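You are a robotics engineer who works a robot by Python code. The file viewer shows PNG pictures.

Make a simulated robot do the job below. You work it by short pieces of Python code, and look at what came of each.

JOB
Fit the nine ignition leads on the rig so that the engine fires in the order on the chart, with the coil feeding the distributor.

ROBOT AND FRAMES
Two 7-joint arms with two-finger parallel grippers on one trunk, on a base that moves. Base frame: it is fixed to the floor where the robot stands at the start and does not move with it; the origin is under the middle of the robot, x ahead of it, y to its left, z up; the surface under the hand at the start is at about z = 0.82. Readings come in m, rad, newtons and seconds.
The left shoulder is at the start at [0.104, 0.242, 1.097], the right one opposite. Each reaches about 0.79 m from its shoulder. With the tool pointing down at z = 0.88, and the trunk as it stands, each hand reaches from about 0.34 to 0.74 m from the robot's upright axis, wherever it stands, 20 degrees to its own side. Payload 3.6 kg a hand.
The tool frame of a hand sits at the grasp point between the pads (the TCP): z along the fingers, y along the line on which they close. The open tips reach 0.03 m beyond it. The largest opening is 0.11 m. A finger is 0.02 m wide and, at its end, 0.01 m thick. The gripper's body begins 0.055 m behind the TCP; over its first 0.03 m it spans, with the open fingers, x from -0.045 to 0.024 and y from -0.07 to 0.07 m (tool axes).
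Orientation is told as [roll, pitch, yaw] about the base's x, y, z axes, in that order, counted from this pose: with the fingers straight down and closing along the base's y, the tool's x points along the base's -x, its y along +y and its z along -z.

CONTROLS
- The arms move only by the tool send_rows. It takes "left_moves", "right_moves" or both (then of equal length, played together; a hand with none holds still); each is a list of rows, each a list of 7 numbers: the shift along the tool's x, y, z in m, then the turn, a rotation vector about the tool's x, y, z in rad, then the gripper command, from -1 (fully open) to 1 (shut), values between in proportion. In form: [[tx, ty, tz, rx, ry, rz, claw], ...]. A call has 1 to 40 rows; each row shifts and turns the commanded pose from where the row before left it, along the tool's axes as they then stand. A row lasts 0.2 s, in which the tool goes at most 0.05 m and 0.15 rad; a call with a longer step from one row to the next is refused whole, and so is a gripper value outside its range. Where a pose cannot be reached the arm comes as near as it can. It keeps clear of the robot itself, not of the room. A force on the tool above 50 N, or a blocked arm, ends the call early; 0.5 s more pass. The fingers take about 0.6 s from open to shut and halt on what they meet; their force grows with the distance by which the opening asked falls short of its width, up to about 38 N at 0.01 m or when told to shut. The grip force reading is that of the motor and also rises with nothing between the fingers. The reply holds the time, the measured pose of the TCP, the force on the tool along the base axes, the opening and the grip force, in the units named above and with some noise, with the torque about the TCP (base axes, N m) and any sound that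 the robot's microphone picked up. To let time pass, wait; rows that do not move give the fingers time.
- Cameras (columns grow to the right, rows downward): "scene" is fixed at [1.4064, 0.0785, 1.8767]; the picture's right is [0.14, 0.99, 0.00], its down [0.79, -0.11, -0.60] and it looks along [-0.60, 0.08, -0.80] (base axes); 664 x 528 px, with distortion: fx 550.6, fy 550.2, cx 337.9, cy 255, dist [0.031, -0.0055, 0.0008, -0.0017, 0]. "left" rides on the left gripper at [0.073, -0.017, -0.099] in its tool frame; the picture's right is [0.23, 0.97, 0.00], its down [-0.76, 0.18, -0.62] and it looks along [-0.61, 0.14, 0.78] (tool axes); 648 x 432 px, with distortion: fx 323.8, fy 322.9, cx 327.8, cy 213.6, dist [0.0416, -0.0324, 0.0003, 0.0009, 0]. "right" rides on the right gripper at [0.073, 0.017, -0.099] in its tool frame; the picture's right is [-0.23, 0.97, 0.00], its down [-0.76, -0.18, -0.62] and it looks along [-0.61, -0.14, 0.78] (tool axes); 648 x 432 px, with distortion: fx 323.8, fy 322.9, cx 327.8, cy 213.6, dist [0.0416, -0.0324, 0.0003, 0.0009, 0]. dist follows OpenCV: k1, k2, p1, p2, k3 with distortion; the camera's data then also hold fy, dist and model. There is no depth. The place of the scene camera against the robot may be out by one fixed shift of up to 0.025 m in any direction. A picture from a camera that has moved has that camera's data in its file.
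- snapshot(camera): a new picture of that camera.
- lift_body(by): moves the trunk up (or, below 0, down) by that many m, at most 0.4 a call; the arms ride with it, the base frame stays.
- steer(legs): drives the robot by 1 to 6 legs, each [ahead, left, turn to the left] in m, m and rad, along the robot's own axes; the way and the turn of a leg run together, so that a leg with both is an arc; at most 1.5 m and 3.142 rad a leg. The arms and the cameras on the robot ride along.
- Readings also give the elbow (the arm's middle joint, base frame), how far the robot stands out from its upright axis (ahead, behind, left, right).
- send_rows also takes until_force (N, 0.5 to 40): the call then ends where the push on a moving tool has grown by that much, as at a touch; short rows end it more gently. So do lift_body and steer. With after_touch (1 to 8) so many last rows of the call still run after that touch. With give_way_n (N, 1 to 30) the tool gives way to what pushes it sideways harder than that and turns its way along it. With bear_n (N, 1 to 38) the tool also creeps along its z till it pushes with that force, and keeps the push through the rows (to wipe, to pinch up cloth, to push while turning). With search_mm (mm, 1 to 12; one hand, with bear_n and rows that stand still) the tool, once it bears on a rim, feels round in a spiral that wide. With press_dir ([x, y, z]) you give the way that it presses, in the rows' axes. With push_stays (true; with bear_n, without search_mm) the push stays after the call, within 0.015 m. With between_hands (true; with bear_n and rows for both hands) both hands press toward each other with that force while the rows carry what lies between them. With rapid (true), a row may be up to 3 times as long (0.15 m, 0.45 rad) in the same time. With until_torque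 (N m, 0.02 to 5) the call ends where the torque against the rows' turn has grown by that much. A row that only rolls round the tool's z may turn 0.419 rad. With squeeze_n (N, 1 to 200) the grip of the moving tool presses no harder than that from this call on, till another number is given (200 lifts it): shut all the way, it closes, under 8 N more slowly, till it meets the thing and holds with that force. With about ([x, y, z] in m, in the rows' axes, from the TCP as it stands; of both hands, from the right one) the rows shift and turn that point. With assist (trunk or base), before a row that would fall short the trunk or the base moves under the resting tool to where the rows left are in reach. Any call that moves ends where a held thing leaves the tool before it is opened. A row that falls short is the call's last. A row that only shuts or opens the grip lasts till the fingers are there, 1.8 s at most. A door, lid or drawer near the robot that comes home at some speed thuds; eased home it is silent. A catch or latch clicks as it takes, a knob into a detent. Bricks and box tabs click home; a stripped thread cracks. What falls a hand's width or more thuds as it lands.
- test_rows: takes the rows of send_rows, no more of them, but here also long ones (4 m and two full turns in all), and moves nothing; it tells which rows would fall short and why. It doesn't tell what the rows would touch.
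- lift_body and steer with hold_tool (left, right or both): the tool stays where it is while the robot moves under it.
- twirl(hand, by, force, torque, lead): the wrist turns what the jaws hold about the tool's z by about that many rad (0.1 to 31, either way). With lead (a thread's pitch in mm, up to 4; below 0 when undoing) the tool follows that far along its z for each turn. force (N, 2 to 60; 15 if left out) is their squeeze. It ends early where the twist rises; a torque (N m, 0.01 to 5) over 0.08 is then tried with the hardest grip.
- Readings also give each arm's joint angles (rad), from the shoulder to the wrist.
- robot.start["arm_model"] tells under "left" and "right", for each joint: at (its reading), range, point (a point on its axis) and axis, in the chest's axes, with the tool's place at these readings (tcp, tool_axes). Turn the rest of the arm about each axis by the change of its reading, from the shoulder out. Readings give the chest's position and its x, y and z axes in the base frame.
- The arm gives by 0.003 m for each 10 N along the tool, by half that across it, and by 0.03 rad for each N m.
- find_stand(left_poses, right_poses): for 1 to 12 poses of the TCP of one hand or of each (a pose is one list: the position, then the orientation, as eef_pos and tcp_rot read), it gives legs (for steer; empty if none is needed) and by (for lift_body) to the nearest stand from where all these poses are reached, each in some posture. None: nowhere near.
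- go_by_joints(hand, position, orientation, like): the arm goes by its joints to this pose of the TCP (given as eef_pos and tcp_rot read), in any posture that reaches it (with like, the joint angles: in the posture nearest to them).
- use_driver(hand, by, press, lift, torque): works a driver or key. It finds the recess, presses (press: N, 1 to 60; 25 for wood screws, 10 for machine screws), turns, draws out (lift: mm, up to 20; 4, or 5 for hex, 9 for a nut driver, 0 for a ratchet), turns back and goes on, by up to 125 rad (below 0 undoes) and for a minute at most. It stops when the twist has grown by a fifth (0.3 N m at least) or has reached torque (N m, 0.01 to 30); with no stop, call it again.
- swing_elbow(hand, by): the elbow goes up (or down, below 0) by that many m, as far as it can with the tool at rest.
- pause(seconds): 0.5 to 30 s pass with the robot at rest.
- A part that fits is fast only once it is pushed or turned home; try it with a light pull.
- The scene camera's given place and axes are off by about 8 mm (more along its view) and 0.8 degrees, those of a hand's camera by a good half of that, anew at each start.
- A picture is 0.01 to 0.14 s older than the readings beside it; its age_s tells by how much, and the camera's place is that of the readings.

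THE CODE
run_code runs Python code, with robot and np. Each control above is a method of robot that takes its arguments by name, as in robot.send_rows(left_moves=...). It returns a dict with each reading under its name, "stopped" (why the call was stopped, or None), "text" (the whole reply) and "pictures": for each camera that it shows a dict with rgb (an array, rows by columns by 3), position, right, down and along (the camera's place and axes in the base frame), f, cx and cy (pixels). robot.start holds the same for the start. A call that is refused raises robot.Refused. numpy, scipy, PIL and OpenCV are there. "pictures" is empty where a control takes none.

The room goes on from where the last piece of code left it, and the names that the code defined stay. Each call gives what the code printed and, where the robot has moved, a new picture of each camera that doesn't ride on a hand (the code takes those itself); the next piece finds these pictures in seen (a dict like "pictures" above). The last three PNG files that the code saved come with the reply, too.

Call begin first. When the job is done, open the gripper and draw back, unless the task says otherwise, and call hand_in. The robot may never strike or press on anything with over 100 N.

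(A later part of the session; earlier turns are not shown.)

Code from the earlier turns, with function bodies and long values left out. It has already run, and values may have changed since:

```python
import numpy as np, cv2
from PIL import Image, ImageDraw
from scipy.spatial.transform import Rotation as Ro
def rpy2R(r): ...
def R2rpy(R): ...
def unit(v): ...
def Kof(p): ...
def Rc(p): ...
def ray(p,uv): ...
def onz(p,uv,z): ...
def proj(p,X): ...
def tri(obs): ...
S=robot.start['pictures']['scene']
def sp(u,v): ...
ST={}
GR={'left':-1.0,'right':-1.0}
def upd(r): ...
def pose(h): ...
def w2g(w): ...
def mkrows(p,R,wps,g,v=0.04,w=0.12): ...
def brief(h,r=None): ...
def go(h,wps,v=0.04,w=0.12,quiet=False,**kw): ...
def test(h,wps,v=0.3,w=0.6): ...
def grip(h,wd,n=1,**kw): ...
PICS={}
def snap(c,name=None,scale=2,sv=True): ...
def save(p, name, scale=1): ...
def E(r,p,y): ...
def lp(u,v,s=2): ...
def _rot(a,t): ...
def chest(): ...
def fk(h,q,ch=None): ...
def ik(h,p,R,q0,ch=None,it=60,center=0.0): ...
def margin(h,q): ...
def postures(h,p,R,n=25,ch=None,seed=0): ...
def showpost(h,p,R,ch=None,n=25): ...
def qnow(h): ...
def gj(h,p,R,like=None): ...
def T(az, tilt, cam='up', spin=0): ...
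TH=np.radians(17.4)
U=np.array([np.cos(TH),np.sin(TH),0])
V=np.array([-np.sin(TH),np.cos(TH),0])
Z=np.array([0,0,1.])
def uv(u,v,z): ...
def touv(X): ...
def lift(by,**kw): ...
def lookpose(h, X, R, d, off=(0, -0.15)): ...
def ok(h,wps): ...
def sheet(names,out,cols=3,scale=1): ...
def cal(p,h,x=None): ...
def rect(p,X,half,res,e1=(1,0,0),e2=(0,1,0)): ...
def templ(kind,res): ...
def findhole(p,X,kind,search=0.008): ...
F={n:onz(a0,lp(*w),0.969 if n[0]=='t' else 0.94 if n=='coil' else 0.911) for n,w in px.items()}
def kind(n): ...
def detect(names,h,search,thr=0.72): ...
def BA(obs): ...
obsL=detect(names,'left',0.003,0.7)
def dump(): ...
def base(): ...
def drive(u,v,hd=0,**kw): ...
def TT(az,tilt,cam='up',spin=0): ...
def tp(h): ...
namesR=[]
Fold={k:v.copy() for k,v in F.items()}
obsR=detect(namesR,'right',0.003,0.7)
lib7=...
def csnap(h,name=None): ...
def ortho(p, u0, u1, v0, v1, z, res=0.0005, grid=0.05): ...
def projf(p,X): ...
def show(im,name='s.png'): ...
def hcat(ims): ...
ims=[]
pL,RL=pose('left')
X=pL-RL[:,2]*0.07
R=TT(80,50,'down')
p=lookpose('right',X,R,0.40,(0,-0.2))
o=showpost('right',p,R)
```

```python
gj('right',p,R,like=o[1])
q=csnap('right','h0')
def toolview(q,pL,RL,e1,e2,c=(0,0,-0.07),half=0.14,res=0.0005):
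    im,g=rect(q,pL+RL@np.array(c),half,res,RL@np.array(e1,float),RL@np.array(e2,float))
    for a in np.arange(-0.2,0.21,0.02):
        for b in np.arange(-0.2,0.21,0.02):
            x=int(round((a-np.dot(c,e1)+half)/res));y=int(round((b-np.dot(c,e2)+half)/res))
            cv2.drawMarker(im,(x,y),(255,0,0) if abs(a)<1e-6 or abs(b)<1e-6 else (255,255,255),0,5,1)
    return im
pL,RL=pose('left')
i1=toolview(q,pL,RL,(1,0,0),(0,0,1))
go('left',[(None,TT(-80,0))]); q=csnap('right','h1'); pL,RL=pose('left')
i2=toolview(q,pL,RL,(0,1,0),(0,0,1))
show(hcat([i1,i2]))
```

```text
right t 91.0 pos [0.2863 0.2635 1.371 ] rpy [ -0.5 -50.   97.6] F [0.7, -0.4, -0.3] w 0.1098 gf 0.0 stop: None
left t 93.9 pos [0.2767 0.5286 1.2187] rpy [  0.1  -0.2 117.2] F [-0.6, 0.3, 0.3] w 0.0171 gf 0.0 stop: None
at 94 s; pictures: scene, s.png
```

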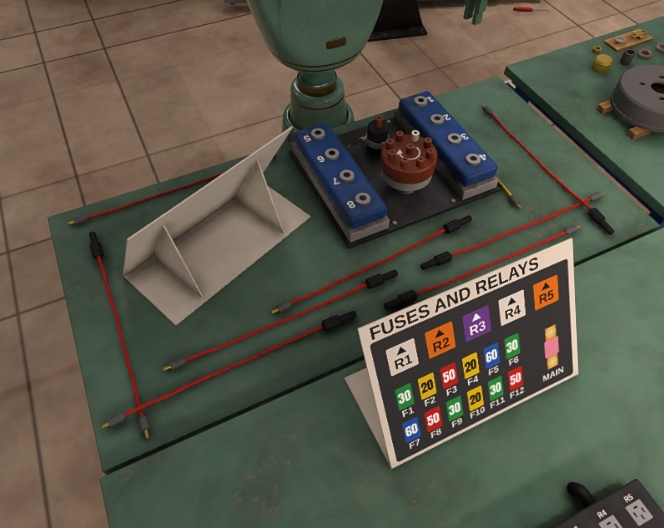

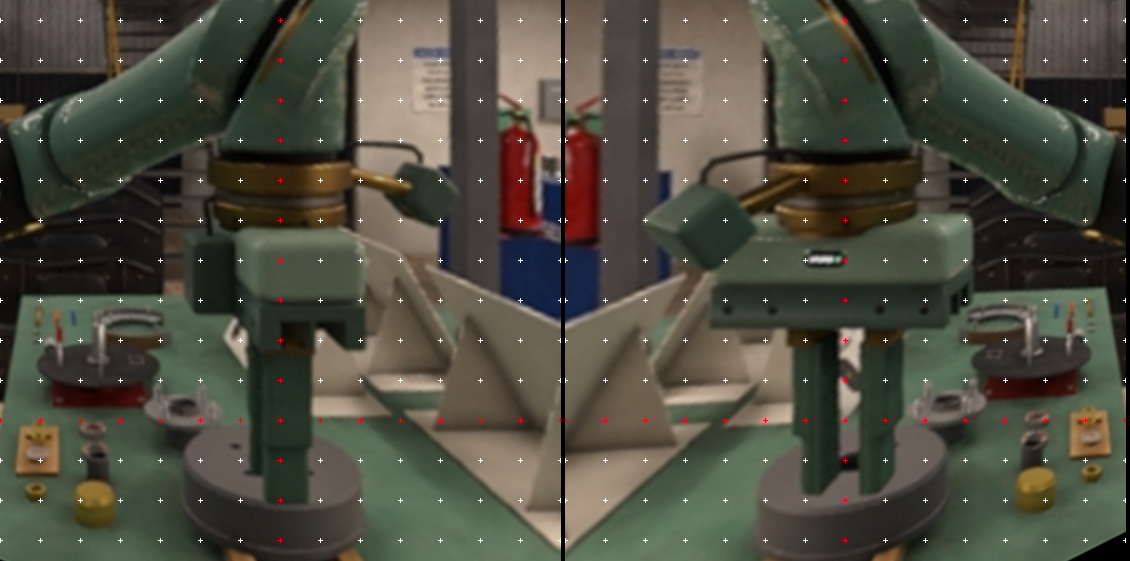

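```python
go('right',[(uv(0.35,0.0,1.35),None)])
go('left',[(uv(0.36,0.65,1.15),TT(20,0)),(uv(0.15,0.80,1.10),TT(75,-12))])
q=csnap('left','k0')
b,h=base(); bu,bv,_=touv(b)
im,g=rect(q,uv(bu+0.1,bv,0.95),0.4,0.00125,U,-Z)
for a in np.arange(-0.3,0.51,0.1):
    for z in np.arange(0.6,1.35,0.1):
        cv2.drawMarker(im,(int((a-0.1+0.4)/0.00125),int((0.95-z+0.4)/0.00125)),(255,0,0) if abs(a)<1e-6 or abs(z-1)<1e-6 else (255,255,255),0,7,1)
show(hcat([im,q['rgb']]))
print(ST['chest position'],ST['chest axes'],ST['trunk travel left (down, up)'])
```

```text
right t 96.2 pos [0.3351 0.1043 1.3476] rpy [  0.3 -49.9  97.1] F [0.8, 0.3, 0.3] w 0.1098 gf 0.1 stop: None
left t 101.5 pos [-0.0963  0.8094  1.0984] rpy [  0.3 -12.4 -87.5] F [0.2, 0.7, -0.2] w 0.0171 gf 0.1 stop: None
[-0.0706, 0.2112, 1.2815] [[0.9511, 0.2993, -0.0765], [-0.3002, 0.9539, -0.0001], [0.073, 0.0231, 0.9971]] [-0.395, 0.368]
at 101 s; pictures: scene, s.png
```

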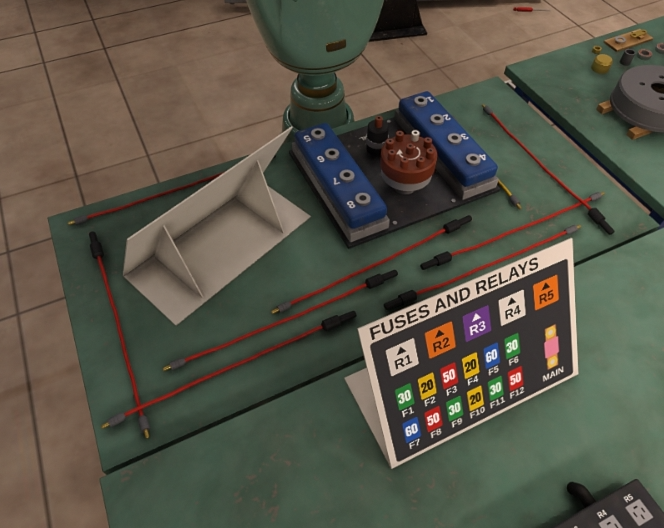

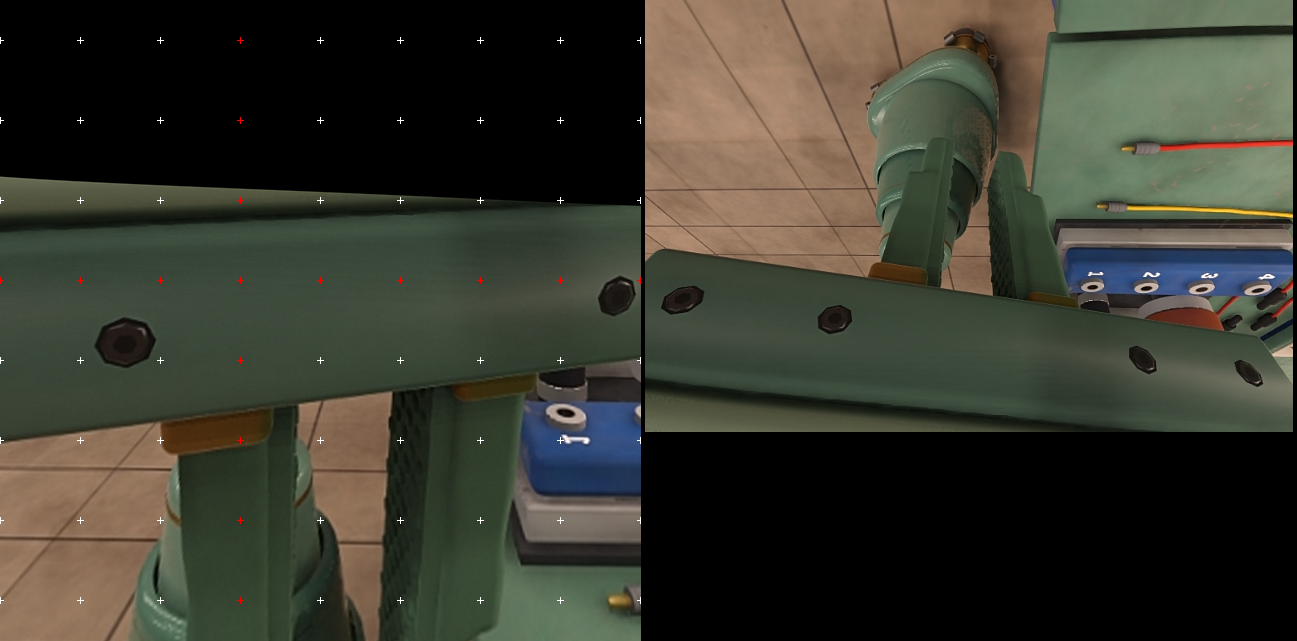

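```python
go('left',[(uv(0.36,0.65,1.2),TT(10,10))])
wps=[(uv(0.28,-0.2,1.3),TT(100,40,'down')),(uv(0.16,-0.33,1.12),TT(105,40,'down'))]
g,t=ok('right',wps);print(t)
if g:
    go('right',wps); grip('right',0.11)
    q=csnap('right','k1')
    im,g=rect(q,uv(bu+0.1,bv,0.95),0.4,0.00125,U,-Z)
    for a in np.arange(-0.3,0.51,0.1):
        for z in np.arange(0.6,1.35,0.1):
            cv2.drawMarker(im,(int((a-0.1+0.4)/0.00125),int((0.95-z+0.4)/0.00125)),(255,0,0) if abs(a)<1e-6 or abs(z-1)<1e-6 else (255,255,255),0,7,1)
    show(im)
```

```text
left t 104.1 pos [0.1488 0.726  1.1981] rpy [  -0.6   10.  -152.8] F [-0.2, -0.2, 0.4] w 0.0171 gf 0.0 stop: None
every row is in reach
right t 107.2 pos [ 0.2536 -0.2666  1.119 ] rpy [ -0.2 -40.4 122.8] F [-0.1, -0.3, -0.3] w 0.1098 gf 0.0 stop: None
right t 107.5 pos [ 0.2538 -0.2669  1.119 ] rpy [ -0.3 -40.3 122.8] F [0.7, 0.6, 0.3] w 0.1098 gf 0.1 stop: None
at 108 s; pictures: scene, s.png
```

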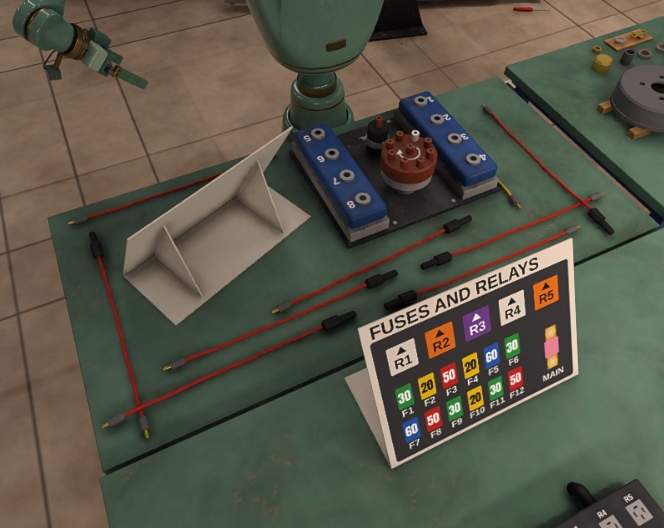

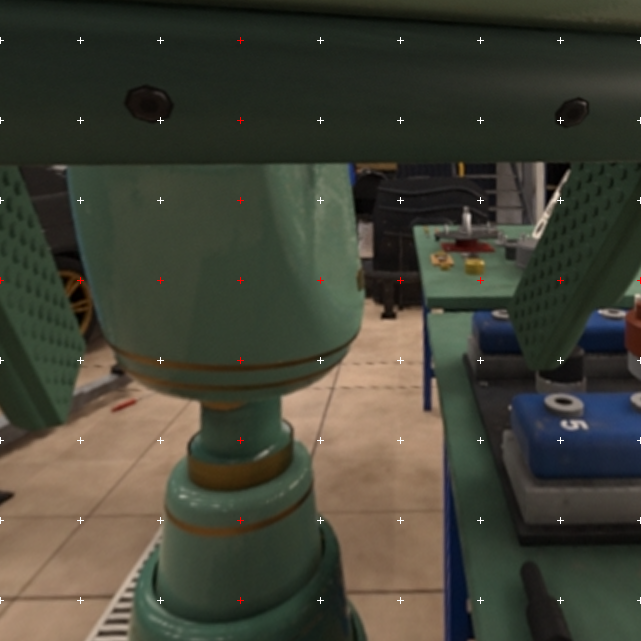

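```python
lib8=r'''
def chest_at(u,v,hd,z):
    pit=max(0,0.2371+(z-1.1017)*(0.0772-0.2371)/(1.2807-1.1017)); x=0.0014+0.356*np.sin(pit)
    Rz=_rot([0,0,1],TH+np.radians(hd))
    return uv(u,v,z)+Rz@np.array([x,0,0]),Rz@_rot([0,1,0],pit)
def rb(x,y,z):
    b,h=base(); return b+_rot([0,0,1],h)@np.array([x,y,z])
def hdg(): return np.degrees(base()[1]-TH)
def trunk(z,**kw):
    by=z-ST['chest position'][2]
    if abs(by)>0.008: return lift(by,**kw)
def path_ik(h,wps,q0=None,start=None,ch=None,verbose=True):
    q=qnow(h) if q0 is None else np.array(q0); p,R=start if start is not None else fk(h,q,ch)[:2]
    mm=9;me=0
    for p1,R1 in [w[:2] for w in wps]:
        p1=p if p1 is None else np.array(p1); R1=R if R1 is None else R1
        rv=Ro.from_matrix(R.T@R1).as_rotvec(); n=int(max(1,np.linalg.norm(p1-p)/0.05,np.linalg.norm(rv)/0.2))
        for i in range(1,n+1):
            q,e=ik(h,p+(p1-p)*i/n,R@Ro.from_rotvec(rv*i/n).as_matrix(),q,ch,it=16,center=0.15); mm=min(mm,margin(h,q));me=max(me,e)
        if verbose: print('  ',q.round(2),'m %.2f e %.4f'%(mm,me),'elbow',touv(fk(h,q,ch)[2][3]).round(2))
        p,R=p1,R1
    return q,mm,me
def sgo(h,wps,**kw):
    g,t=ok(h,wps)
    if not g: raise Exception(t)
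    r=go(h,wps,**kw)
    if r['stopped'] and 'until_force' not in kw: raise Exception('stopped: '+str(r['stopped']))
    return r
'''
open('lib8.py','w').write(lib8); exec(lib8)
sgo('right',[(uv(0.25,-0.2,1.28),TT(70,40,'down'))])
drive(0.02,0.32,-30)
print(tp('left'),tp('right'))
trunk(1.2)
R=TT(0,45)
sgo('left',[(uv(0.60,0.62,1.08),TT(0,35)),(uv(0.78,0.62,0.95),R)]); grip('left',0.06,2)
q=csnap('left','e0')
show(hcat([ortho(q,0.72,0.90,0.53,0.71,0.832,0.0003,0.02),q['rgb']]))
```

```text
right t 109.2 pos [ 0.2987 -0.1151  1.2816] rpy [ -0.2 -39.6  87.3] F [0.1, 0.3, 1.1] w 0.1098 gf 0.1 stop: None
base uv [0.0196 0.3146] -30.1 None
[0.5707 0.4879 1.1991] [ 0.0522 -0.1903  1.2812]
chest [-0.0275, 0.2981, 1.2012] [0.9672, -0.2154, -0.1348] None
left t 116.8 pos [0.558  0.8232 0.9494] rpy [   0.1   44.8 -162.5] F [-0.1, 0.0, 0.4] w 0.0171 gf 0.0 stop: None
left t 117.5 pos [0.5584 0.8231 0.949 ] rpy [   0.1   44.8 -162.7] F [0.3, 0.4, 0.6] w 0.0598 gf 0.1 stop: None
at 118 s; pictures: scene, s.png
```

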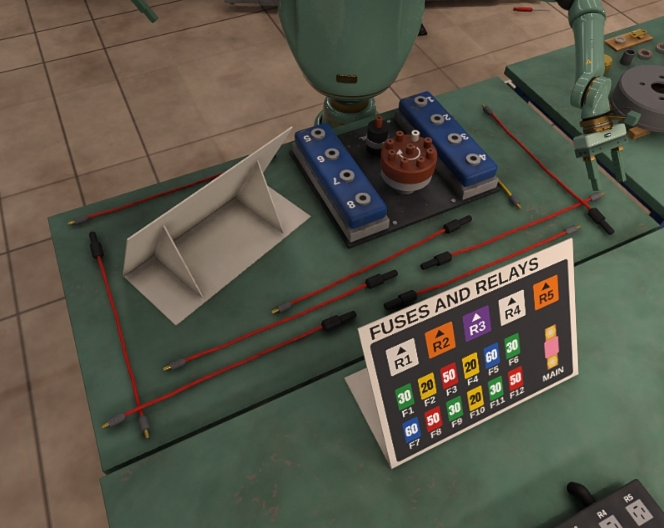

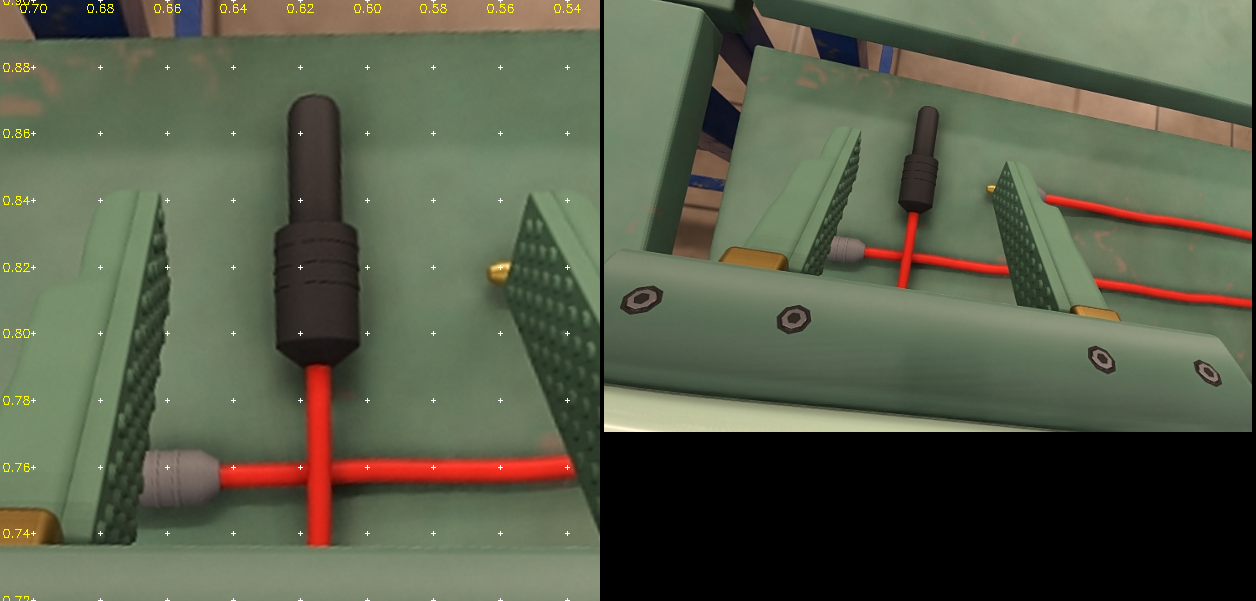

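```python
lib9=r'''
def crop(p,X,half=60,s=5,marks=()):
    w=proj(p,X) if len(X)==3 else np.array(X); x0,y0=int(w[0])-half,int(w[1])-half
    M=np.array([[s,0,-(x0*s)],[0,s,-(y0*s)]],float)
    im=cv2.warpAffine(p['rgb'],M,(2*half*s,2*half*s),flags=cv2.INTER_CUBIC)
    st=20 if half>30 else 10
    for x in range(-(-x0//st)*st,x0+2*half,st):
        cv2.putText(im,str(x),((x-x0)*s-10,10),0,0.35,(255,255,0),1)
        for y in range(-(-y0//st)*st,y0+2*half,st): cv2.drawMarker(im,((x-x0)*s,(y-y0)*s),(255,255,255),0,4,1)
    for y in range(-(-y0//st)*st,y0+2*half,st): cv2.putText(im,str(y),(0,(y-y0)*s+3),0,0.35,(255,255,0),1)
    for m in marks:
        ww=(projf(p,m)-[x0,y0])*s
        if len(ww)==1: cv2.drawMarker(im,tuple(int(a) for a in ww[0]),(0,255,255),0,9,1)
        else: cv2.polylines(im,[np.round(ww*8).astype(np.int32)],False,(0,255,255),1,cv2.LINE_AA,3)
    return im
# profiles: (distance from the shoulder face along the axis, radius)
PROF={'b':[(-0.041,0.0045),(-0.034,0.0125),(0,0.0125),(0,0.0078),(0.037,0.0078),(0.040,0.005)],
      'g':[(-0.031,0.0045),(-0.025,0.0085),(0,0.0085),(0,0.0033),(0.012,0.0033),(0.015,0.001)]}
def perp(a):
    e=unit(np.cross(a,[0.3,0.5,0.8] if abs(np.dot(a,[0.3,0.5,0.8]))<0.9 else [1,0,0])); return e,np.cross(a,e)
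def outline(p,k,B,a):
    e=unit(np.cross(a,B-p['position'])); pr=PROF[k]
    return np.array([B+s*a+r*e for s,r in pr]+[B+s*a-r*e for s,r in pr[::-1]])
def ring(B,a,r):
    e,f=perp(a); t=np.linspace(0,2*np.pi,25)[:,None]; return B+r*(np.cos(t)*e+np.sin(t)*f)
def bootmarks(p,k,B,a): return [outline(p,k,B,a),ring(B,a,PROF[k][2][1])]
'''
open('lib9.py','w').write(lib9); exec(lib9)
B=uv(0.832,0.6155,0.8325); a=unit(uv(1,0.015,0))
R=_rot(U,np.radians(-45))@TT(0,45)
p=lookpose('left',B,R,0.2,(0,-0.2));print(touv(p),touv(R[:,2]))
sgo('left',[(p,R)]); q1=csnap('left','e1')
show(hcat([crop(qq,B,60,5,bootmarks(qq,'b',B,a)) for qq in [PICS['e0'],q1]]))
```

```text
[0.7885 0.6656 0.8778] [ 0.7071 -0.5    -0.5   ]
Traceback (most recent call last):
  File "code22", line 33, in <module>
    sgo('left',[(p,R)]); q1=csnap('left','e1')
    ~~~^^^^^^^^^^^^^^^^
Exception: left hand would fall short: row 3 (row 3: joint 7 at its end (1 is at the shoulder); short by 0.011 m and 0.105 rad; another posture of the arm reaches the last pose; with assist the robot looks for a place from which the rows are in reach)
at 118 s; pictures: scene
```

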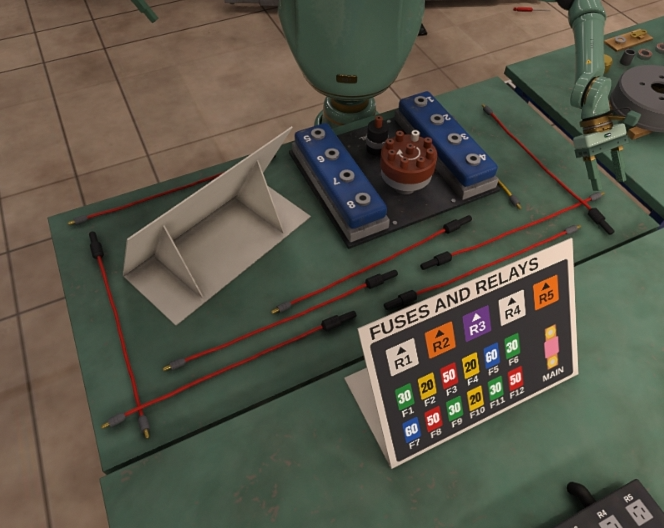

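```python
Sc=cal(S,'scene')
ch1,ch2,ch3=[onz(Sc,sp(*w),0.82) for w in [(297,662),(423,779),(745,519)]]; ch0=ch1+ch3-ch2
def onplane(p,w,X,n):
    o,d=ray(p,w); return o+d*np.dot(X-o,n)/np.dot(d,n)
nn=unit(ch3-ch2)
print(touv(ch0),touv(onplane(Sc,sp(701,303),ch3,nn)),touv(onplane(Sc,sp(304,575),ch2,nn)))
print(touv(tri([(Sc,sp(701,303)),(cal(snapR0:=PICS['r1'],'right'),(647-10,431-(510/2)))])[0]) if False else '')
lib10=r'''
def _box(P,lo,hi):
    d=np.maximum(np.array(lo)-P,P-np.array(hi)); return np.linalg.norm(np.maximum(d,0),axis=1)+np.minimum(d.max(1),0)
def _cyl(P,c,r,z):
    d=np.stack([np.hypot(P[:,0]-c[0],P[:,1]-c[1])-r,P[:,2]-z],1); return np.linalg.norm(np.maximum(d,0),axis=1)+np.minimum(d.max(1),0)
EXTRA={}
def world(Pw):
    P=touv(Pw); D={}
    D['table']=_box(P,[0.23,-0.62,0.7],[0.91,0.76,0.82])
    D['ltable']=_box(P,[0.2,0.79,0.7],[1.0,2,0.86]); D['lstuff']=_box(P,[0.25,0.95,0.7],[1.0,2,0.97])
    D['fuse']=_box(P,[0.97,-0.3,0.7],[1.25,0.3,1.15])
    D['plate']=_box(P,[0.27,0.01,0.7],[0.635,0.455,0.832])
    D['bankR']=_box(P,[0.28,0.025,0.7],[0.63,0.128,0.908]); D['bankL']=_box(P,[0.275,0.335,0.7],[0.628,0.44,0.908])
    D['cap']=_cyl(P,(0.5232,0.2328),0.069,0.952); D['coil']=_cyl(P,(0.3684,0.23),0.029,0.92)
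    for n,X in F.items(): x=touv(X); D[n]=_cyl(P,x,0.018 if n[0]=='w' else 0.009,x[2])
    e1=unit(ch3-ch0);e2=unit(ch1-ch0);Q=Pw-ch0; Q=np.stack([Q@e1,Q@e2,Q[:,2]],1)
    top=np.array([0.075,0.245]); n1=unit([-top[1],top[0]]); n2=unit([top[1],0.195-top[0]])
    D['chart']=np.max([Q[:,[0,2]]@n1,(Q[:,[0,2]]-top)@n2,-Q[:,1],Q[:,1]-0.42,Q[:,2]-top[1],-Q[:,2]-0.05],axis=0)
    for n,(A,Bb,r) in EXTRA.items():
        t=np.clip((Pw-A)@(Bb-A)/np.dot(Bb-A,Bb-A),0,1); D[n]=np.linalg.norm(Pw-A-t[:,None]*(Bb-A),axis=1)-r
    return D
def handpts(h,wd):
    pts=[];s=1 if h=='left' else -1
    for z in np.arange(0.03,-0.056,-0.0085):
        for x in(-0.01,0,0.01):
            for y in (wd/2,wd/2+(0.01 if z>0.012 else 0.015)): pts+=[(x,y,z,0),(x,-y,z,0)]
    for z in(-0.055,-0.075,-0.095):
        for y in np.linspace(-0.065,0.065,9): pts+=[(0.024,y,z,0),(-0.024,y,z,0)]
        for y in(-0.02,0,0.02): pts.append((-0.046,y,z,0))
    pts+=[(0.078,-0.018*s,-0.108,0.023)]
    for z in(-0.11,-0.13,-0.16,-0.19,-0.21): pts.append((0,0,z,0.038 if z>-0.15 else 0.05))
    return np.array(pts)
def clear(h,p,R,wd=None,q=None,ch=None,skip=()):
    wd=ST[h+'_width'] if wd is None else wd
    H=handpts(h,wd);P=p+H[:,:3]@R.T;r=H[:,3]
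    if q is not None:
        J=fk(h,q,ch)[2]; t=np.linspace(0,1,6)[:,None]
        P=np.vstack([P,J[3]+t*(J[5]-J[3]),J[1]+t*(J[3]-J[1])]); r=np.r_[r,[0.055]*6,[0.07]*6]
    D=world(P); m={n:float((d-r).min()) for n,d in D.items() if n not in skip}; n=min(m,key=m.get)
    return round(m[n],4),n
def pathclear(h,wps,wd=None,skip=()):
    p,R=pose(h); q=qnow(h); best=(9,'')
    for w in wps:
        p1=p if w[0] is None else np.array(w[0]); R1=R if w[1] is None else w[1]
        rv=Ro.from_matrix(R.T@R1).as_rotvec(); n=int(max(1,np.linalg.norm(p1-p)/0.015,np.linalg.norm(rv)/0.08))
        for i in range(1,n+1):
            pi,Ri=p+(p1-p)*i/n,R@Ro.from_rotvec(rv*i/n).as_matrix()
            q,e=ik(h,pi,Ri,q,it=6)
            best=min(best,clear(h,pi,Ri,wd,q,skip=skip))
        p,R=p1,R1
    return best
def sgo(h,wps,mc=0.008,skip=(),**kw):
    c=pathclear(h,wps,skip=skip)
    if c[0]<mc: raise Exception('clearance %s'%(c,))
    g,t=ok(h,wps)
    if not g: raise Exception(t)
    r=go(h,wps,**kw)
    if r['stopped'] and 'until_force' not in kw: raise Exception('stopped: '+str(r['stopped']))
    return r
def brief(h,r=None):
    r=r or ST; p,R=pose(h); z=touv(R[:,2])
    print(h,'t',ST['time_s'],'uvz',touv(p),'az %.0f tilt %.0f'%(np.degrees(np.arctan2(z[1],z[0])),np.degrees(np.arccos(-z[2]))),'F',touv(ST[h+'_contact_force']).round(1),'w',ST[h+'_width'],'gf',ST[h+'_gripper_force'],'q',qnow(h).round(1),r.get('stopped') or '')
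'''
open('lib10.py','w').write(lib10); exec(lib10)
print(qnow('left'))
sgo('left',[(uv(0.80,0.53,0.92),TT(0,45))]); q1=csnap('left','e1')
show(hcat([crop(qq,B,60,5,bootmarks(qq,'b',B,a)) for qq in [PICS['e0'],q1]]))
```

```text
[ 0.3315 -0.1025  0.82  ] [ 0.4698 -0.0427  1.0853] [ 0.6259 -0.4321  1.0755]

[ 1.208  1.497 -1.401  1.518  1.093 -0.744 -1.997]
left t 118.6 uvz [0.8014 0.5303 0.9226] az 0 tilt 45 F [-0.1  0.3 -0.9] w 0.0598 gf 0.0 q [ 1.3  1.3 -1.5  1.4  1.  -0.9 -1.8]
at 119 s; pictures: scene, s.png
```

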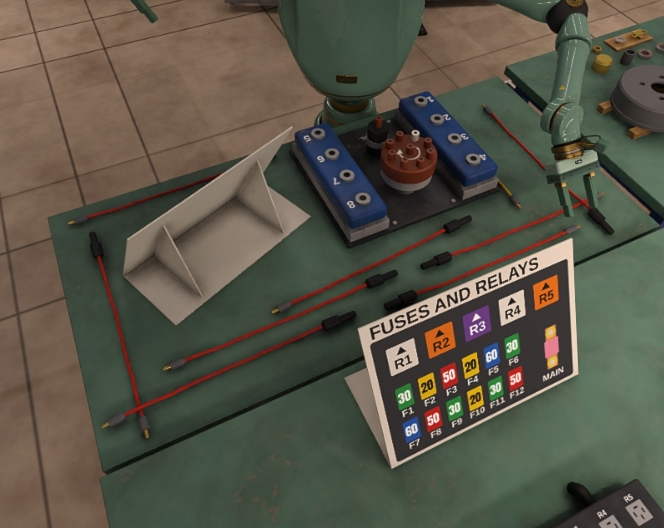

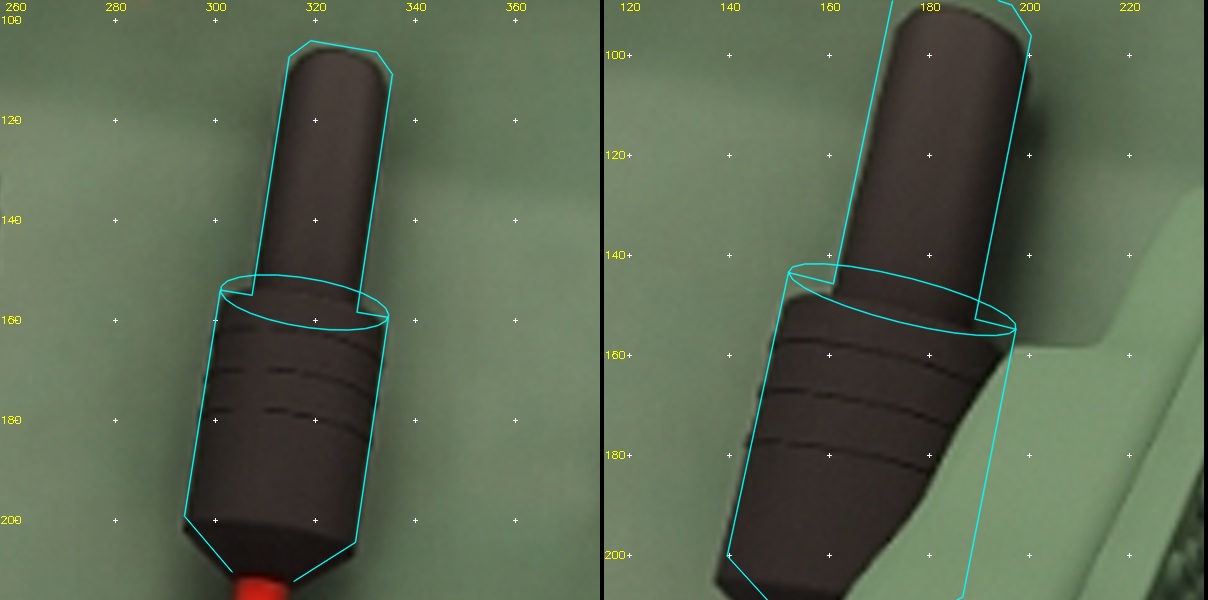

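```python
lib10=lib10.replace("top=np.array([0.075,0.245])","top=np.array([0.15,0.268])"); open('lib10.py','w').write(lib10); exec(lib10)
PROF['b']=[(-0.041,0.0045),(-0.034,0.0125),(0,0.0125),(0,0.0074),(0.037,0.0074),(0.040,0.005)]
lib11=r'''
def still(h,n=1):
    return upd(robot.send_rows(**{h+'_moves':[[0,0,0,0,0,0,GR[h]]]*n}))
def meanpose(h,n=3):
    ps=[];Rs=[]
    for i in range(n):
        still(h); p,R=pose(h); ps.append(p);Rs.append(R)
    return np.mean(ps,0),Ro.from_matrix(np.array(Rs)).mean().as_matrix()
def fine(h,p,R,tol=0.0005,n=3,verbose=True):
    for i in range(n+1):
        p0,Rm=meanpose(h,2); e=p-p0; rv=Ro.from_matrix(Rm.T@R).as_rotvec()
        if (np.linalg.norm(e)<tol and np.linalg.norm(rv)<0.006) or i==n: break
        assert np.linalg.norm(e)<0.02
        upd(robot.send_rows(**{h+'_moves':[[*map(float,Rm.T@e),*map(float,rv),GR[h]],[0,0,0,0,0,0,GR[h]]]}))
    if verbose: print('fine',i,(touv(e)*1000).round(1),np.degrees(rv).round(2))
    return p0,Rm
HELD={}
def sethold(h,k,B,a,pR=None):
    p,R=pR if pR is not None else meanpose(h); Bt=R.T@(B-p); at=R.T@a
    print('in hand',Bt,at,'alpha',np.degrees(np.arctan2(at[0],at[2])).round(1))
    at[1]=0; Bt[1]=0; HELD[h]=dict(k=k,B=Bt,a=unit(at))
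def held(h):
    p,R=pose(h); H=HELD[h]; return p+R@H['B'],R@H['a']
def pickpose(k,B,a,tilt=45,zg=None,s=None):
    x=touv(a); R=TT(np.degrees(np.arctan2(x[1],x[0])),tilt)
    zg=zg or (0.0245 if k=='b' else 0.029); s=s or (-0.0175 if k=='b' else -0.0105)
    return B+s*a-R[:,2]*zg,R
'''
open('lib11.py','w').write(lib11); exec(lib11)
B=uv(0.8307,0.6153,0.8325); a=unit(uv(1,0.015,0))
p,R=pickpose('b',B,a)
print(clear('left',p,R,0.045))
grip('left',0.045,2)
sgo('left',[(p+Z*0.07,R),(p+Z*0.02,R)]); fine('left',p+Z*0.012,R)
r=go('left',[(p,R)],v=0.004,until_force=4); pR=fine('left',p,R)
q0=csnap('left','e2')
grip('left',0,3,squeeze_n=200)
sethold('left','b',B,a)
q1=csnap('left','e3')
show(hcat([crop(qq,B,75,4,bootmarks(qq,'b',B,a)) for qq in [q0,q1]]))
```

```text
(0.0015, 'table')
left t 119.3 uvz [0.8009 0.5302 0.9222] az 0 tilt 45 F [ 0.3 -0.5  0.3] w 0.0449 gf 0.0 q [ 1.3  1.3 -1.5  1.4  1.  -0.9 -1.8] 
left t 120.9 uvz [0.7966 0.6146 0.8674] az 1 tilt 46 F [ 0.5 -0.3 -0.9] w 0.0449 gf 0.2 q [ 1.1  1.3 -1.5  1.3  0.9 -0.6 -1.9] 
fine 3 [ 0.3 -2.   0.6] [ 0.57 -0.09 -0.17]
left t 125.9 uvz [0.7954 0.6144 0.8503] az 1 tilt 45 F [ 0.1 -0.4  0.1] w 0.0449 gf 0.1 q [ 1.1  1.3 -1.5  1.2  0.8 -0.5 -1.8] 
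fine 3 [ 0.3 -1.4  0.6] [ 0.14 -0.26  0.2 ]
left t 130.8 uvz [0.796  0.6152 0.8518] az 1 tilt 45 F [-0.4 -0.3  1.8] w 0.022 gf 38.4 q [ 1.1  1.3 -1.5  1.2  0.8 -0.5 -1.8] 
in hand [0.0107 0.0004 0.0382] [0.7038 0.0006 0.7104] alpha 44.7
at 132 s; pictures: scene, s.png
```

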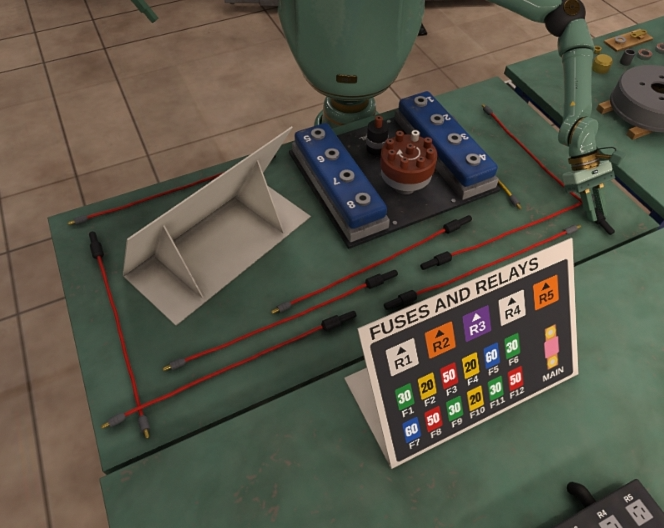

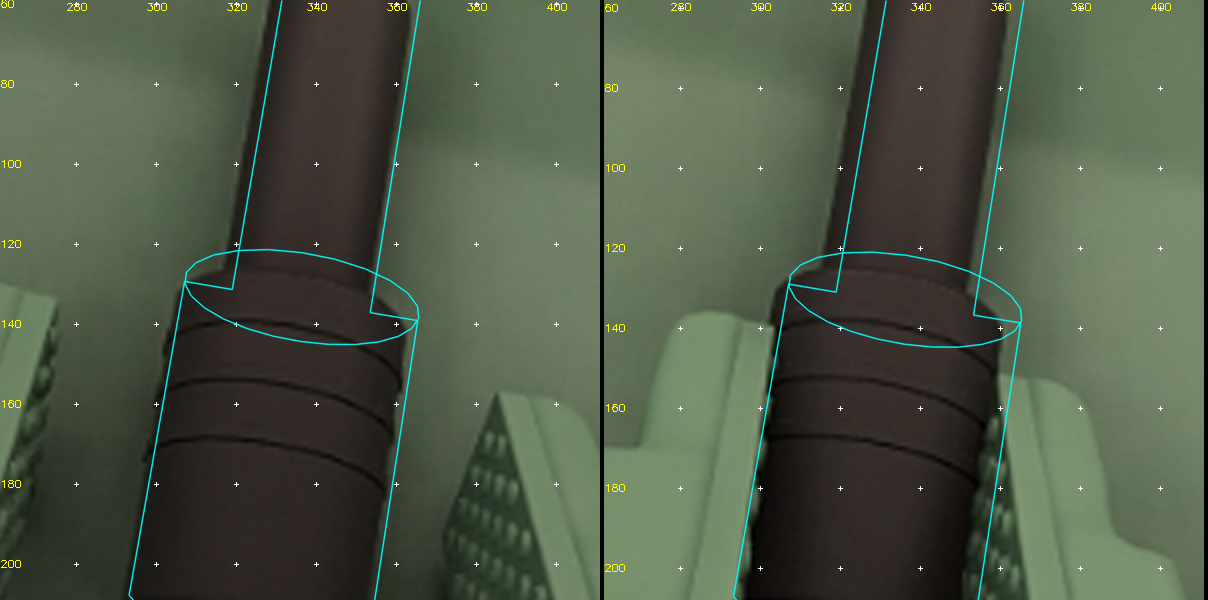

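```python
p,R=pose('left')
sgo('left',[(p+Z*0.06,R)],mc=0,v=0.015)
sgo('left',[(uv(0.74,0.62,1.05),R),(uv(0.6,0.62,1.2),TT(0,25))],v=0.025)
q=csnap('left','e4'); save(q,'s.png')
```

```text
left t 133.0 uvz [0.7969 0.615  0.9108] az 1 tilt 45 F [-0.8 -0.4 -0.8] w 0.022 gf 37.8 q [ 1.2  1.4 -1.5  1.4  1.  -0.6 -2. ] 
left t 136.7 uvz [0.5968 0.6183 1.1989] az 0 tilt 25 F [ 0.6  0.3 -0.9] w 0.022 gf 37.7 q [ 1.5  1.8 -0.8  2.   2.3 -2.2 -1.7]
at 137 s; pictures: scene, s.png
```

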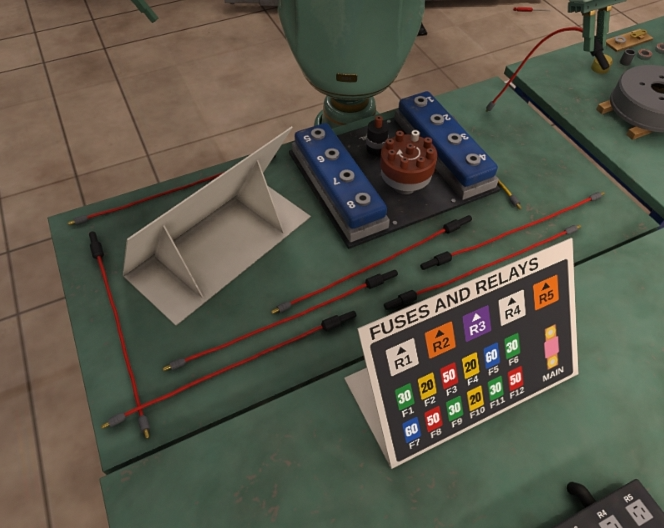

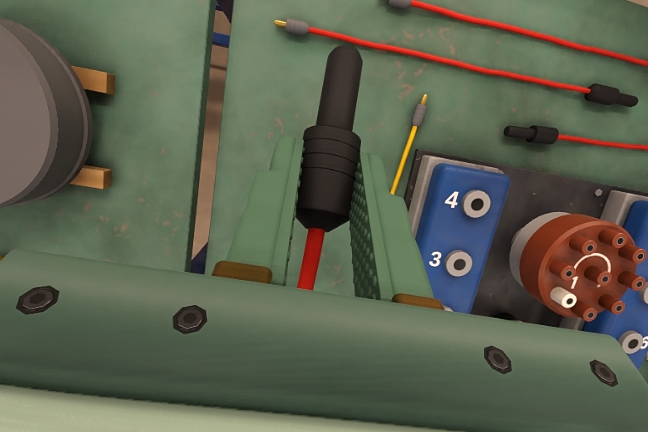

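```python
def inspose(h,X,az,H=None,lean=0):
    H=H or HELD[h]
    al=np.degrees(np.arctan2(H['a'][0],H['a'][2]))
    R=TT(az,al-lean,'down'); return X-R@H['B'],R
ch=chest_at(0.0,0.23,0,1.25)
Hb=HELD['left']
for h,items in [('left',[('w4',-90),('w4',-50),('w1',-90),('w1',-45),('t0',-45),('t3',-90),('t5',0)]),('right',[('w8',90),('w5',90),('w5',45),('t2',90),('t2',45),('t7',45),('t3',0)])]:
    for n,az in items:
        p,R=inspose(h,F[n],az,Hb)
        o=postures(h,p,R,n=12,ch=ch); print(h,n,az)
        for q in o:
            if q[0]>0.9: print('   ',q.round(2),round(margin(h,q),2),clear(h,p,R,0.024,q,ch,skip=(n,)))
```

```text
left w4 -90
    [ 1.33  0.62 -1.49  1.04 -1.31  1.29  1.34] 1.0 (0.0129, 'bankL')
    [ 0.95  0.42 -0.55  1.04  2.01 -1.83 -0.76] 0.82 (0.0129, 'bankL')
    [ 0.99 -0.2   0.7   1.04  2.17  2.63  0.24] 0.2 (0.0129, 'bankL')
    [ 1.54 -0.34  1.93  1.04 -0.37 -2.1  -1.64] 0.06 (0.0129, 'bankL')
    [ 1.78  0.44 -2.54  1.04 -2.73 -1.07 -1.66] 0.02 (0.0129, 'bankL')
left w4 -50
    [ 1.    0.81 -1.13  1.63  1.49 -0.87  0.03] 0.88 (0.0129, 'bankL')
    [ 1.9   0.63 -2.49  1.63 -0.    0.03  1.73] 0.07 (0.0129, 'bankL')
    [ 1.92  0.61 -2.53  1.63 -2.24 -0.05 -2.25] 0.03 (0.0129, 'bankL')
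left w1 -90
    [ 1.02  1.25 -1.46  2.22 -1.65  0.8   2.04] 0.29 (0.013, 'bankL')
left w1 -45
left t0 -45
    [ 1.1   0.68 -1.29  2.09  1.05 -1.21  0.96] 0.42 (0.0158, 't1')
    [ 1.62  0.68 -1.89  2.09 -2.7   0.88 -2.33] 0.16 (0.0158, 't1')
left t3 -90
    [ 1.46  0.4  -1.55  1.16 -1.36  1.11  1.78] 0.8 (0.0195, 't2')
    [ 1.08  0.25 -0.8   1.16  1.91 -1.62 -0.5 ] 0.65 (0.0195, 't2')
    [ 0.94 -0.39  0.34  1.16  2.49  2.43  0.77] 0.01 (0.0195, 't2')
    [ 1.93  0.15 -2.57  1.16 -2.63 -0.84 -1.55] 0.0 (0.0195, 't2')
left t5 0
    [ 1.95 -0.11 -2.21  1.7  -2.59  1.36 -1.4 ] 0.27 (0.0197, 't6')
right w8 90
    [ 1.34  0.59 -1.49  1.   -1.31  1.3   1.33] 0.97 (-0.026, 'chart')
    [ 0.96  0.39 -0.55  1.    1.99 -1.82 -0.77] 0.79 (-0.0421, 'chart')
    [ 1.04 -0.24  0.8   1.    2.1   2.57  0.23] 0.16 (-0.0422, 'chart')
    [ 1.52 -0.35  1.9   1.   -0.35 -2.1  -1.6 ] 0.06 (-0.0149, 'chart')
    [ 1.77  0.41 -2.53  1.01 -2.72 -1.08 -1.64] 0.03 (-0.0043, 'chart')
right w5 90
    [ 1.04  1.24 -1.46  2.2  -1.64  0.81  2.02] 0.31 (0.013, 'bankR')
right w5 45
right t2 90
    [ 1.47  0.33 -1.59  1.21 -1.38  1.02  1.91] 0.73 (0.0149, 'chart')
    [ 1.09  0.2  -0.88  1.21  1.86 -1.53 -0.44] 0.61 (0.0159, 't1')
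    [ 1.95  0.07 -2.57  1.21 -2.6  -0.75 -1.56] 0.0 (0.0159, 't1')
right t2 45
    [ 1.21  0.38 -1.32  1.69  1.09 -1.15  0.86] 0.78 (0.0095, 't3')
    [ 1.74  0.34 -2.    1.69 -2.47  0.68 -2.25] 0.39 (0.0095, 't3')
right t7 45
    [ 1.05  0.55 -1.26  2.09  1.01 -1.35  1.05] 0.43 (0.0094, 't6')
    [ 1.63  0.55 -1.9   2.09 -2.78  0.97 -2.22] 0.08 (0.0094, 't6')
right t3 0
    [ 1.91  0.03 -2.21  1.65 -2.61  1.26 -1.51] 0.25 (0.0095, 't4')
at 137 s; pictures: none, as the robot has not moved
```

```python
trunk(1.40)
sgo('left',[(uv(0.58,0.42,1.40),None)],v=0.025)
drive(-0.06,0.23,0)
brief('left');brief('right')
def azpath(p0,p1,a0,a1,t0,t1,n=6,cam='down'):
    return [(np.array(p0)+(np.array(p1)-p0)*i/n,TT(a0+(a1-a0)*i/n,t0+(t1-t0)*i/n,cam)) for i in range(1,n+1)]
p,R=pose('left')
wps=azpath(p,uv(0.42,0.45,1.38),210,270,-25,42)
path_ik('left',wps); print(ok('left',wps))
```

```text
chest [-0.0652, 0.307, 1.4005] [0.9758, -0.2174, -0.0239] None
left t 142.2 uvz [0.5794 0.4207 1.401 ] az -0 tilt 25 F [ 0.6 -0.6 -1.2] w 0.022 gf 38.1 q [-0.2  2.3  0.5  1.9  2.3 -1.5 -1.5] 
base uv [-0.0571  0.2324] -0.1 None
left t 145.8 uvz [0.3743 0.6004 1.4   ] az 30 tilt 25 F [ 0.3 -0.2 -0.9] w 0.022 gf 38.0 q [-0.2  2.3  0.5  1.9  2.3 -1.5 -1.5] 
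right t 145.8 uvz [ 0.2209 -0.1904  1.3959] az 70 tilt 40 F [ 0.4 -0.2 -0.4] w 0.1098 gf 0.0 q [ 0.7  2.2 -0.6  1.9 -0.9  1.6  1.4] 
   [-0.42  2.37  0.59  1.77  2.52 -1.64 -1.35] m 0.20 e 0.0000 elbow [0.09 0.68 1.6 ]
   [-0.58  2.4   0.72  1.61  2.74 -1.8  -1.17] m 0.13 e 0.0000 elbow [0.12 0.67 1.59]
   [-0.75  2.38  0.91  1.48  2.86 -1.92 -0.94] m 0.00 e 0.0093 elbow [0.15 0.67 1.56]
   [-0.95  2.33  1.17  1.41  2.86 -1.98 -0.7 ] m 0.00 e 0.0296 elbow [0.17 0.68 1.52]
   [-1.1   2.27  1.35  1.42  2.86 -1.86 -0.58] m 0.00 e 0.0296 elbow [0.17 0.69 1.49]
   [-1.15  2.21  1.37  1.5   2.86 -1.56 -0.58] m 0.00 e 0.0296 elbow [0.17 0.71 1.48]
(False, 'left hand would fall short: row 4, 5 (row 4: joint 5 at its end (1 is at the shoulder); short by 0.011 m and 0.122 rad; another posture of the arm reaches the last pose; with assist the robot looks for a place from which the rows are in reach)')
at 146 s; pictures: scene
```

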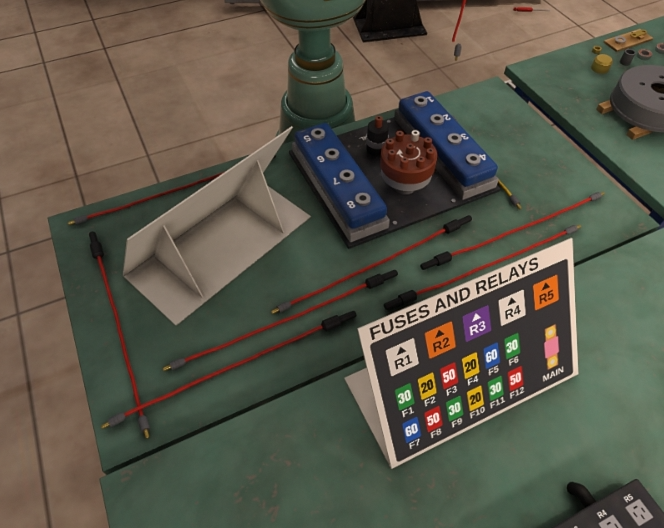

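```python
pt=uv(0.45,0.42,1.33)
o=showpost('left',pt,TT(-90,42,'down'))
p,R=pose('left')
for pm in [uv(0.45,0.5,1.27),uv(0.38,0.4,1.27)]:
  for a1 in [180,210,240]:
    wps=[(pm,TT(a1,-20,'down')),(pm,TT(a1+20,0,'down')),(pm,TT(270,25,'down')),(pt,TT(270,42,'down'))]
    q,mm,me=path_ik('left',wps,verbose=False); print(touv(pm),a1,q.round(2),round(mm,2),round(me,4),ok('left',wps)[1][:90])
```

```text
[ 1.67  0.83 -1.46  1.43 -1.41  1.58  1.69] m 1.08 elbow [-0.01  0.71  1.42]
[ 1.32  0.72 -0.86  1.43  2.49 -1.94 -0.23] m 0.37 elbow [0.01 0.7  1.35]
[-0.91  2.46  0.76  1.43 -0.61  1.24  1.4 ] m 0.1 elbow [-0.02  0.68  1.53]
[ 2.2  -0.37  2.33  1.43  0.69  2.15  0.05] m 0.03 elbow [0.1  0.43 1.55]
[ 2.19 -0.37  2.32  1.43 -0.94 -2.16 -1.59] m 0.03 elbow [0.1  0.43 1.55]
[0.45 0.5  1.27] 180 [-1.15  2.34  1.21  1.43  2.86 -1.38 -0.76] 0.0 0.014 every row is in reach
[0.45 0.5  1.27] 210 [-1.15  2.34  1.21  1.43  2.86 -1.38 -0.76] 0.0 0.0141 every row is in reach
[0.45 0.5  1.27] 240 [-1.15  2.34  1.21  1.43  2.86 -1.38 -0.76] 0.0 0.0141 left hand would fall short: row 8 (row 8: joint 1, 5 at its end (1 is at the shoulder); sh
[0.38 0.4  1.27] 180 [-1.15  2.34  1.21  1.43  2.86 -1.38 -0.76] 0.0 0.014 every row is in reach
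[0.38 0.4  1.27] 210 [-1.15  2.34  1.21  1.43  2.86 -1.38 -0.76] 0.0 0.014 every row is in reach
[0.38 0.4  1.27] 240 [-1.15  2.34  1.21  1.43  2.86 -1.38 -0.76] 0.0 0.039 left hand would fall short: row 3, 4 (row 3: joint 1, 2 at its end (1 is at the shoulder);
at 151 s; pictures: scene
```

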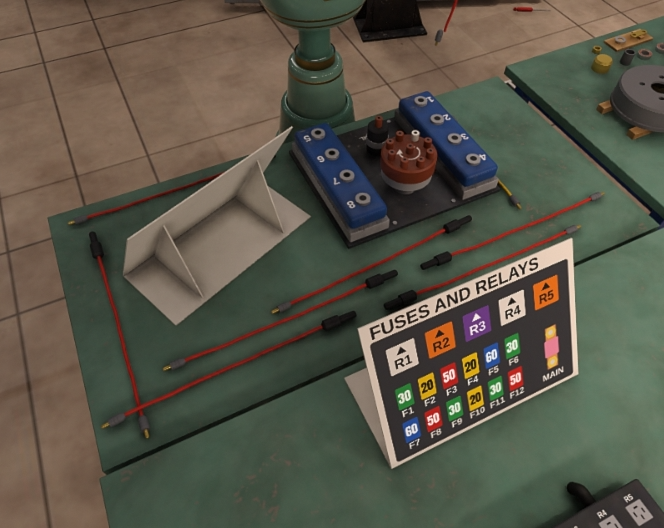

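```python
sgo('left',[(uv(0.45,0.5,1.30),TT(190,-20,'down'))],v=0.015,w=0.06)
r=upd(robot.swing_elbow(hand='left',by=-0.2)); brief('left',r); print(touv(ST['left_elbow']))
pm=uv(0.45,0.48,1.30)
wps=[(pm,TT(215,0,'down')),(pm,TT(270,25,'down')),(pt,TT(270,42,'down'))]
path_ik('left',wps); print(ok('left',wps))
```

```text
left t 156.8 uvz [0.4494 0.5016 1.3016] az 10 tilt 20 F [-0.   0.2 -0.1] w 0.022 gf 37.7 q [-0.8  2.4  0.7  1.8  2.1 -1.2 -1.8] 
left t 158.2 uvz [0.4499 0.5017 1.3012] az 10 tilt 20 F [ 0.6 -0.9  0.3] w 0.022 gf 38.4 q [-1.1  2.3  1.3  1.8  2.  -1.6 -1.6] 
[0.1788 0.6936 1.484 ]
   [-1.01  2.52  1.    1.44  2.55 -1.7  -1.35] m 0.04 e 0.0000 elbow [0.21 0.63 1.52]
   [-1.07  2.35  1.04  1.41  2.76 -1.49 -0.71] m 0.04 e 0.0000 elbow [0.19 0.68 1.49]
   [-1.15  2.34  1.22  1.42  2.86 -1.38 -0.76] m 0.00 e 0.0149 elbow [0.19 0.68 1.48]
(False, 'left hand would fall short: row 7 (row 7: joint 1, 5 at its end (1 is at the shoulder); short by 0.005 m and 0.035 rad; another posture of the arm reaches the last pose; with assist the robot looks for a place from which the rows are in reach)')
at 158 s; pictures: scene
```

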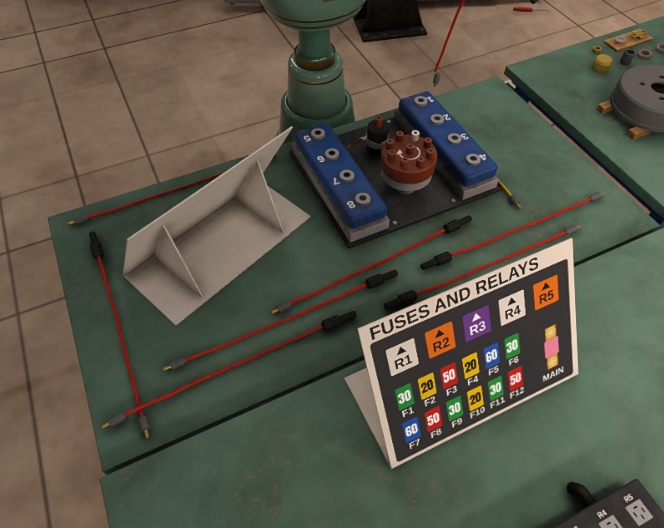

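```python
def jpath(h,q1,n=8):
    q0=qnow(h)
    for t in np.linspace(0,1,n+1):
        q=q0+(np.array(q1)-q0)*t; p,R,_,_=fk(h,q); print('  ',touv(p).round(2),'z',touv(R[:,2]).round(2),'x',touv(R[:,0]).round(2),clear(h,p,R,q=q))
p,R=pose('left'); p1=uv(0.46,0.5,1.36); R1=TT(215,0,'down')
q1,e=ik('left',p1,R1,[1.8,1.2,-1.4,1.6,2.3,-2,-1.0],center=0.3); print(q1,e)
sgo('left',[(p1,TT(200,-10,'down'))],v=0.015,w=0.06)
jpath('left',q1)
```

```text
[ 1.9543  0.6639 -1.6713  1.2867  2.5894 -2.2053 -1.1182] 1.0523880970229441e-08
left t 163.4 uvz [0.4597 0.4993 1.3592] az 21 tilt 10 F [ 0.5 -0.1 -0.9] w 0.022 gf 38.1 q [-0.9  2.5  1.1  1.5  2.4 -1.8 -1.5] 
   [0.46 0.5  1.36] z [ 0.17  0.06 -0.98] x [0.93 0.33 0.18] (0.4092, 't1')
   [0.42 0.66 1.42] z [ 0.21  0.16 -0.96] x [0.71 0.65 0.26] (0.4937, 'lstuff')
   [0.35 0.78 1.41] z [ 0.21  0.1  -0.97] x [0.47 0.86 0.19] (0.4379, 'lstuff')
   [0.3  0.83 1.35] z [ 0.21 -0.08 -0.97] x [ 0.31  0.95 -0.01] (0.364, 'lstuff')
   [0.31 0.81 1.28] z [ 0.19 -0.29 -0.94] x [ 0.3   0.93 -0.23] (0.3046, 'lstuff')
   [0.35 0.73 1.24] z [ 0.11 -0.45 -0.89] x [ 0.4   0.83 -0.37] (0.315, 'lstuff')
   [0.41 0.64 1.25] z [-0.01 -0.46 -0.89] x [ 0.57  0.73 -0.38] (0.3604, 'bankL')
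   [0.44 0.55 1.29] z [-0.07 -0.31 -0.95] x [ 0.73  0.64 -0.26] (0.3678, 'bankL')
   [0.46 0.5  1.36] z [ 0.  0. -1.] x [0.82 0.57 0.  ] (0.4096, 't1')
at 163 s; pictures: scene
```

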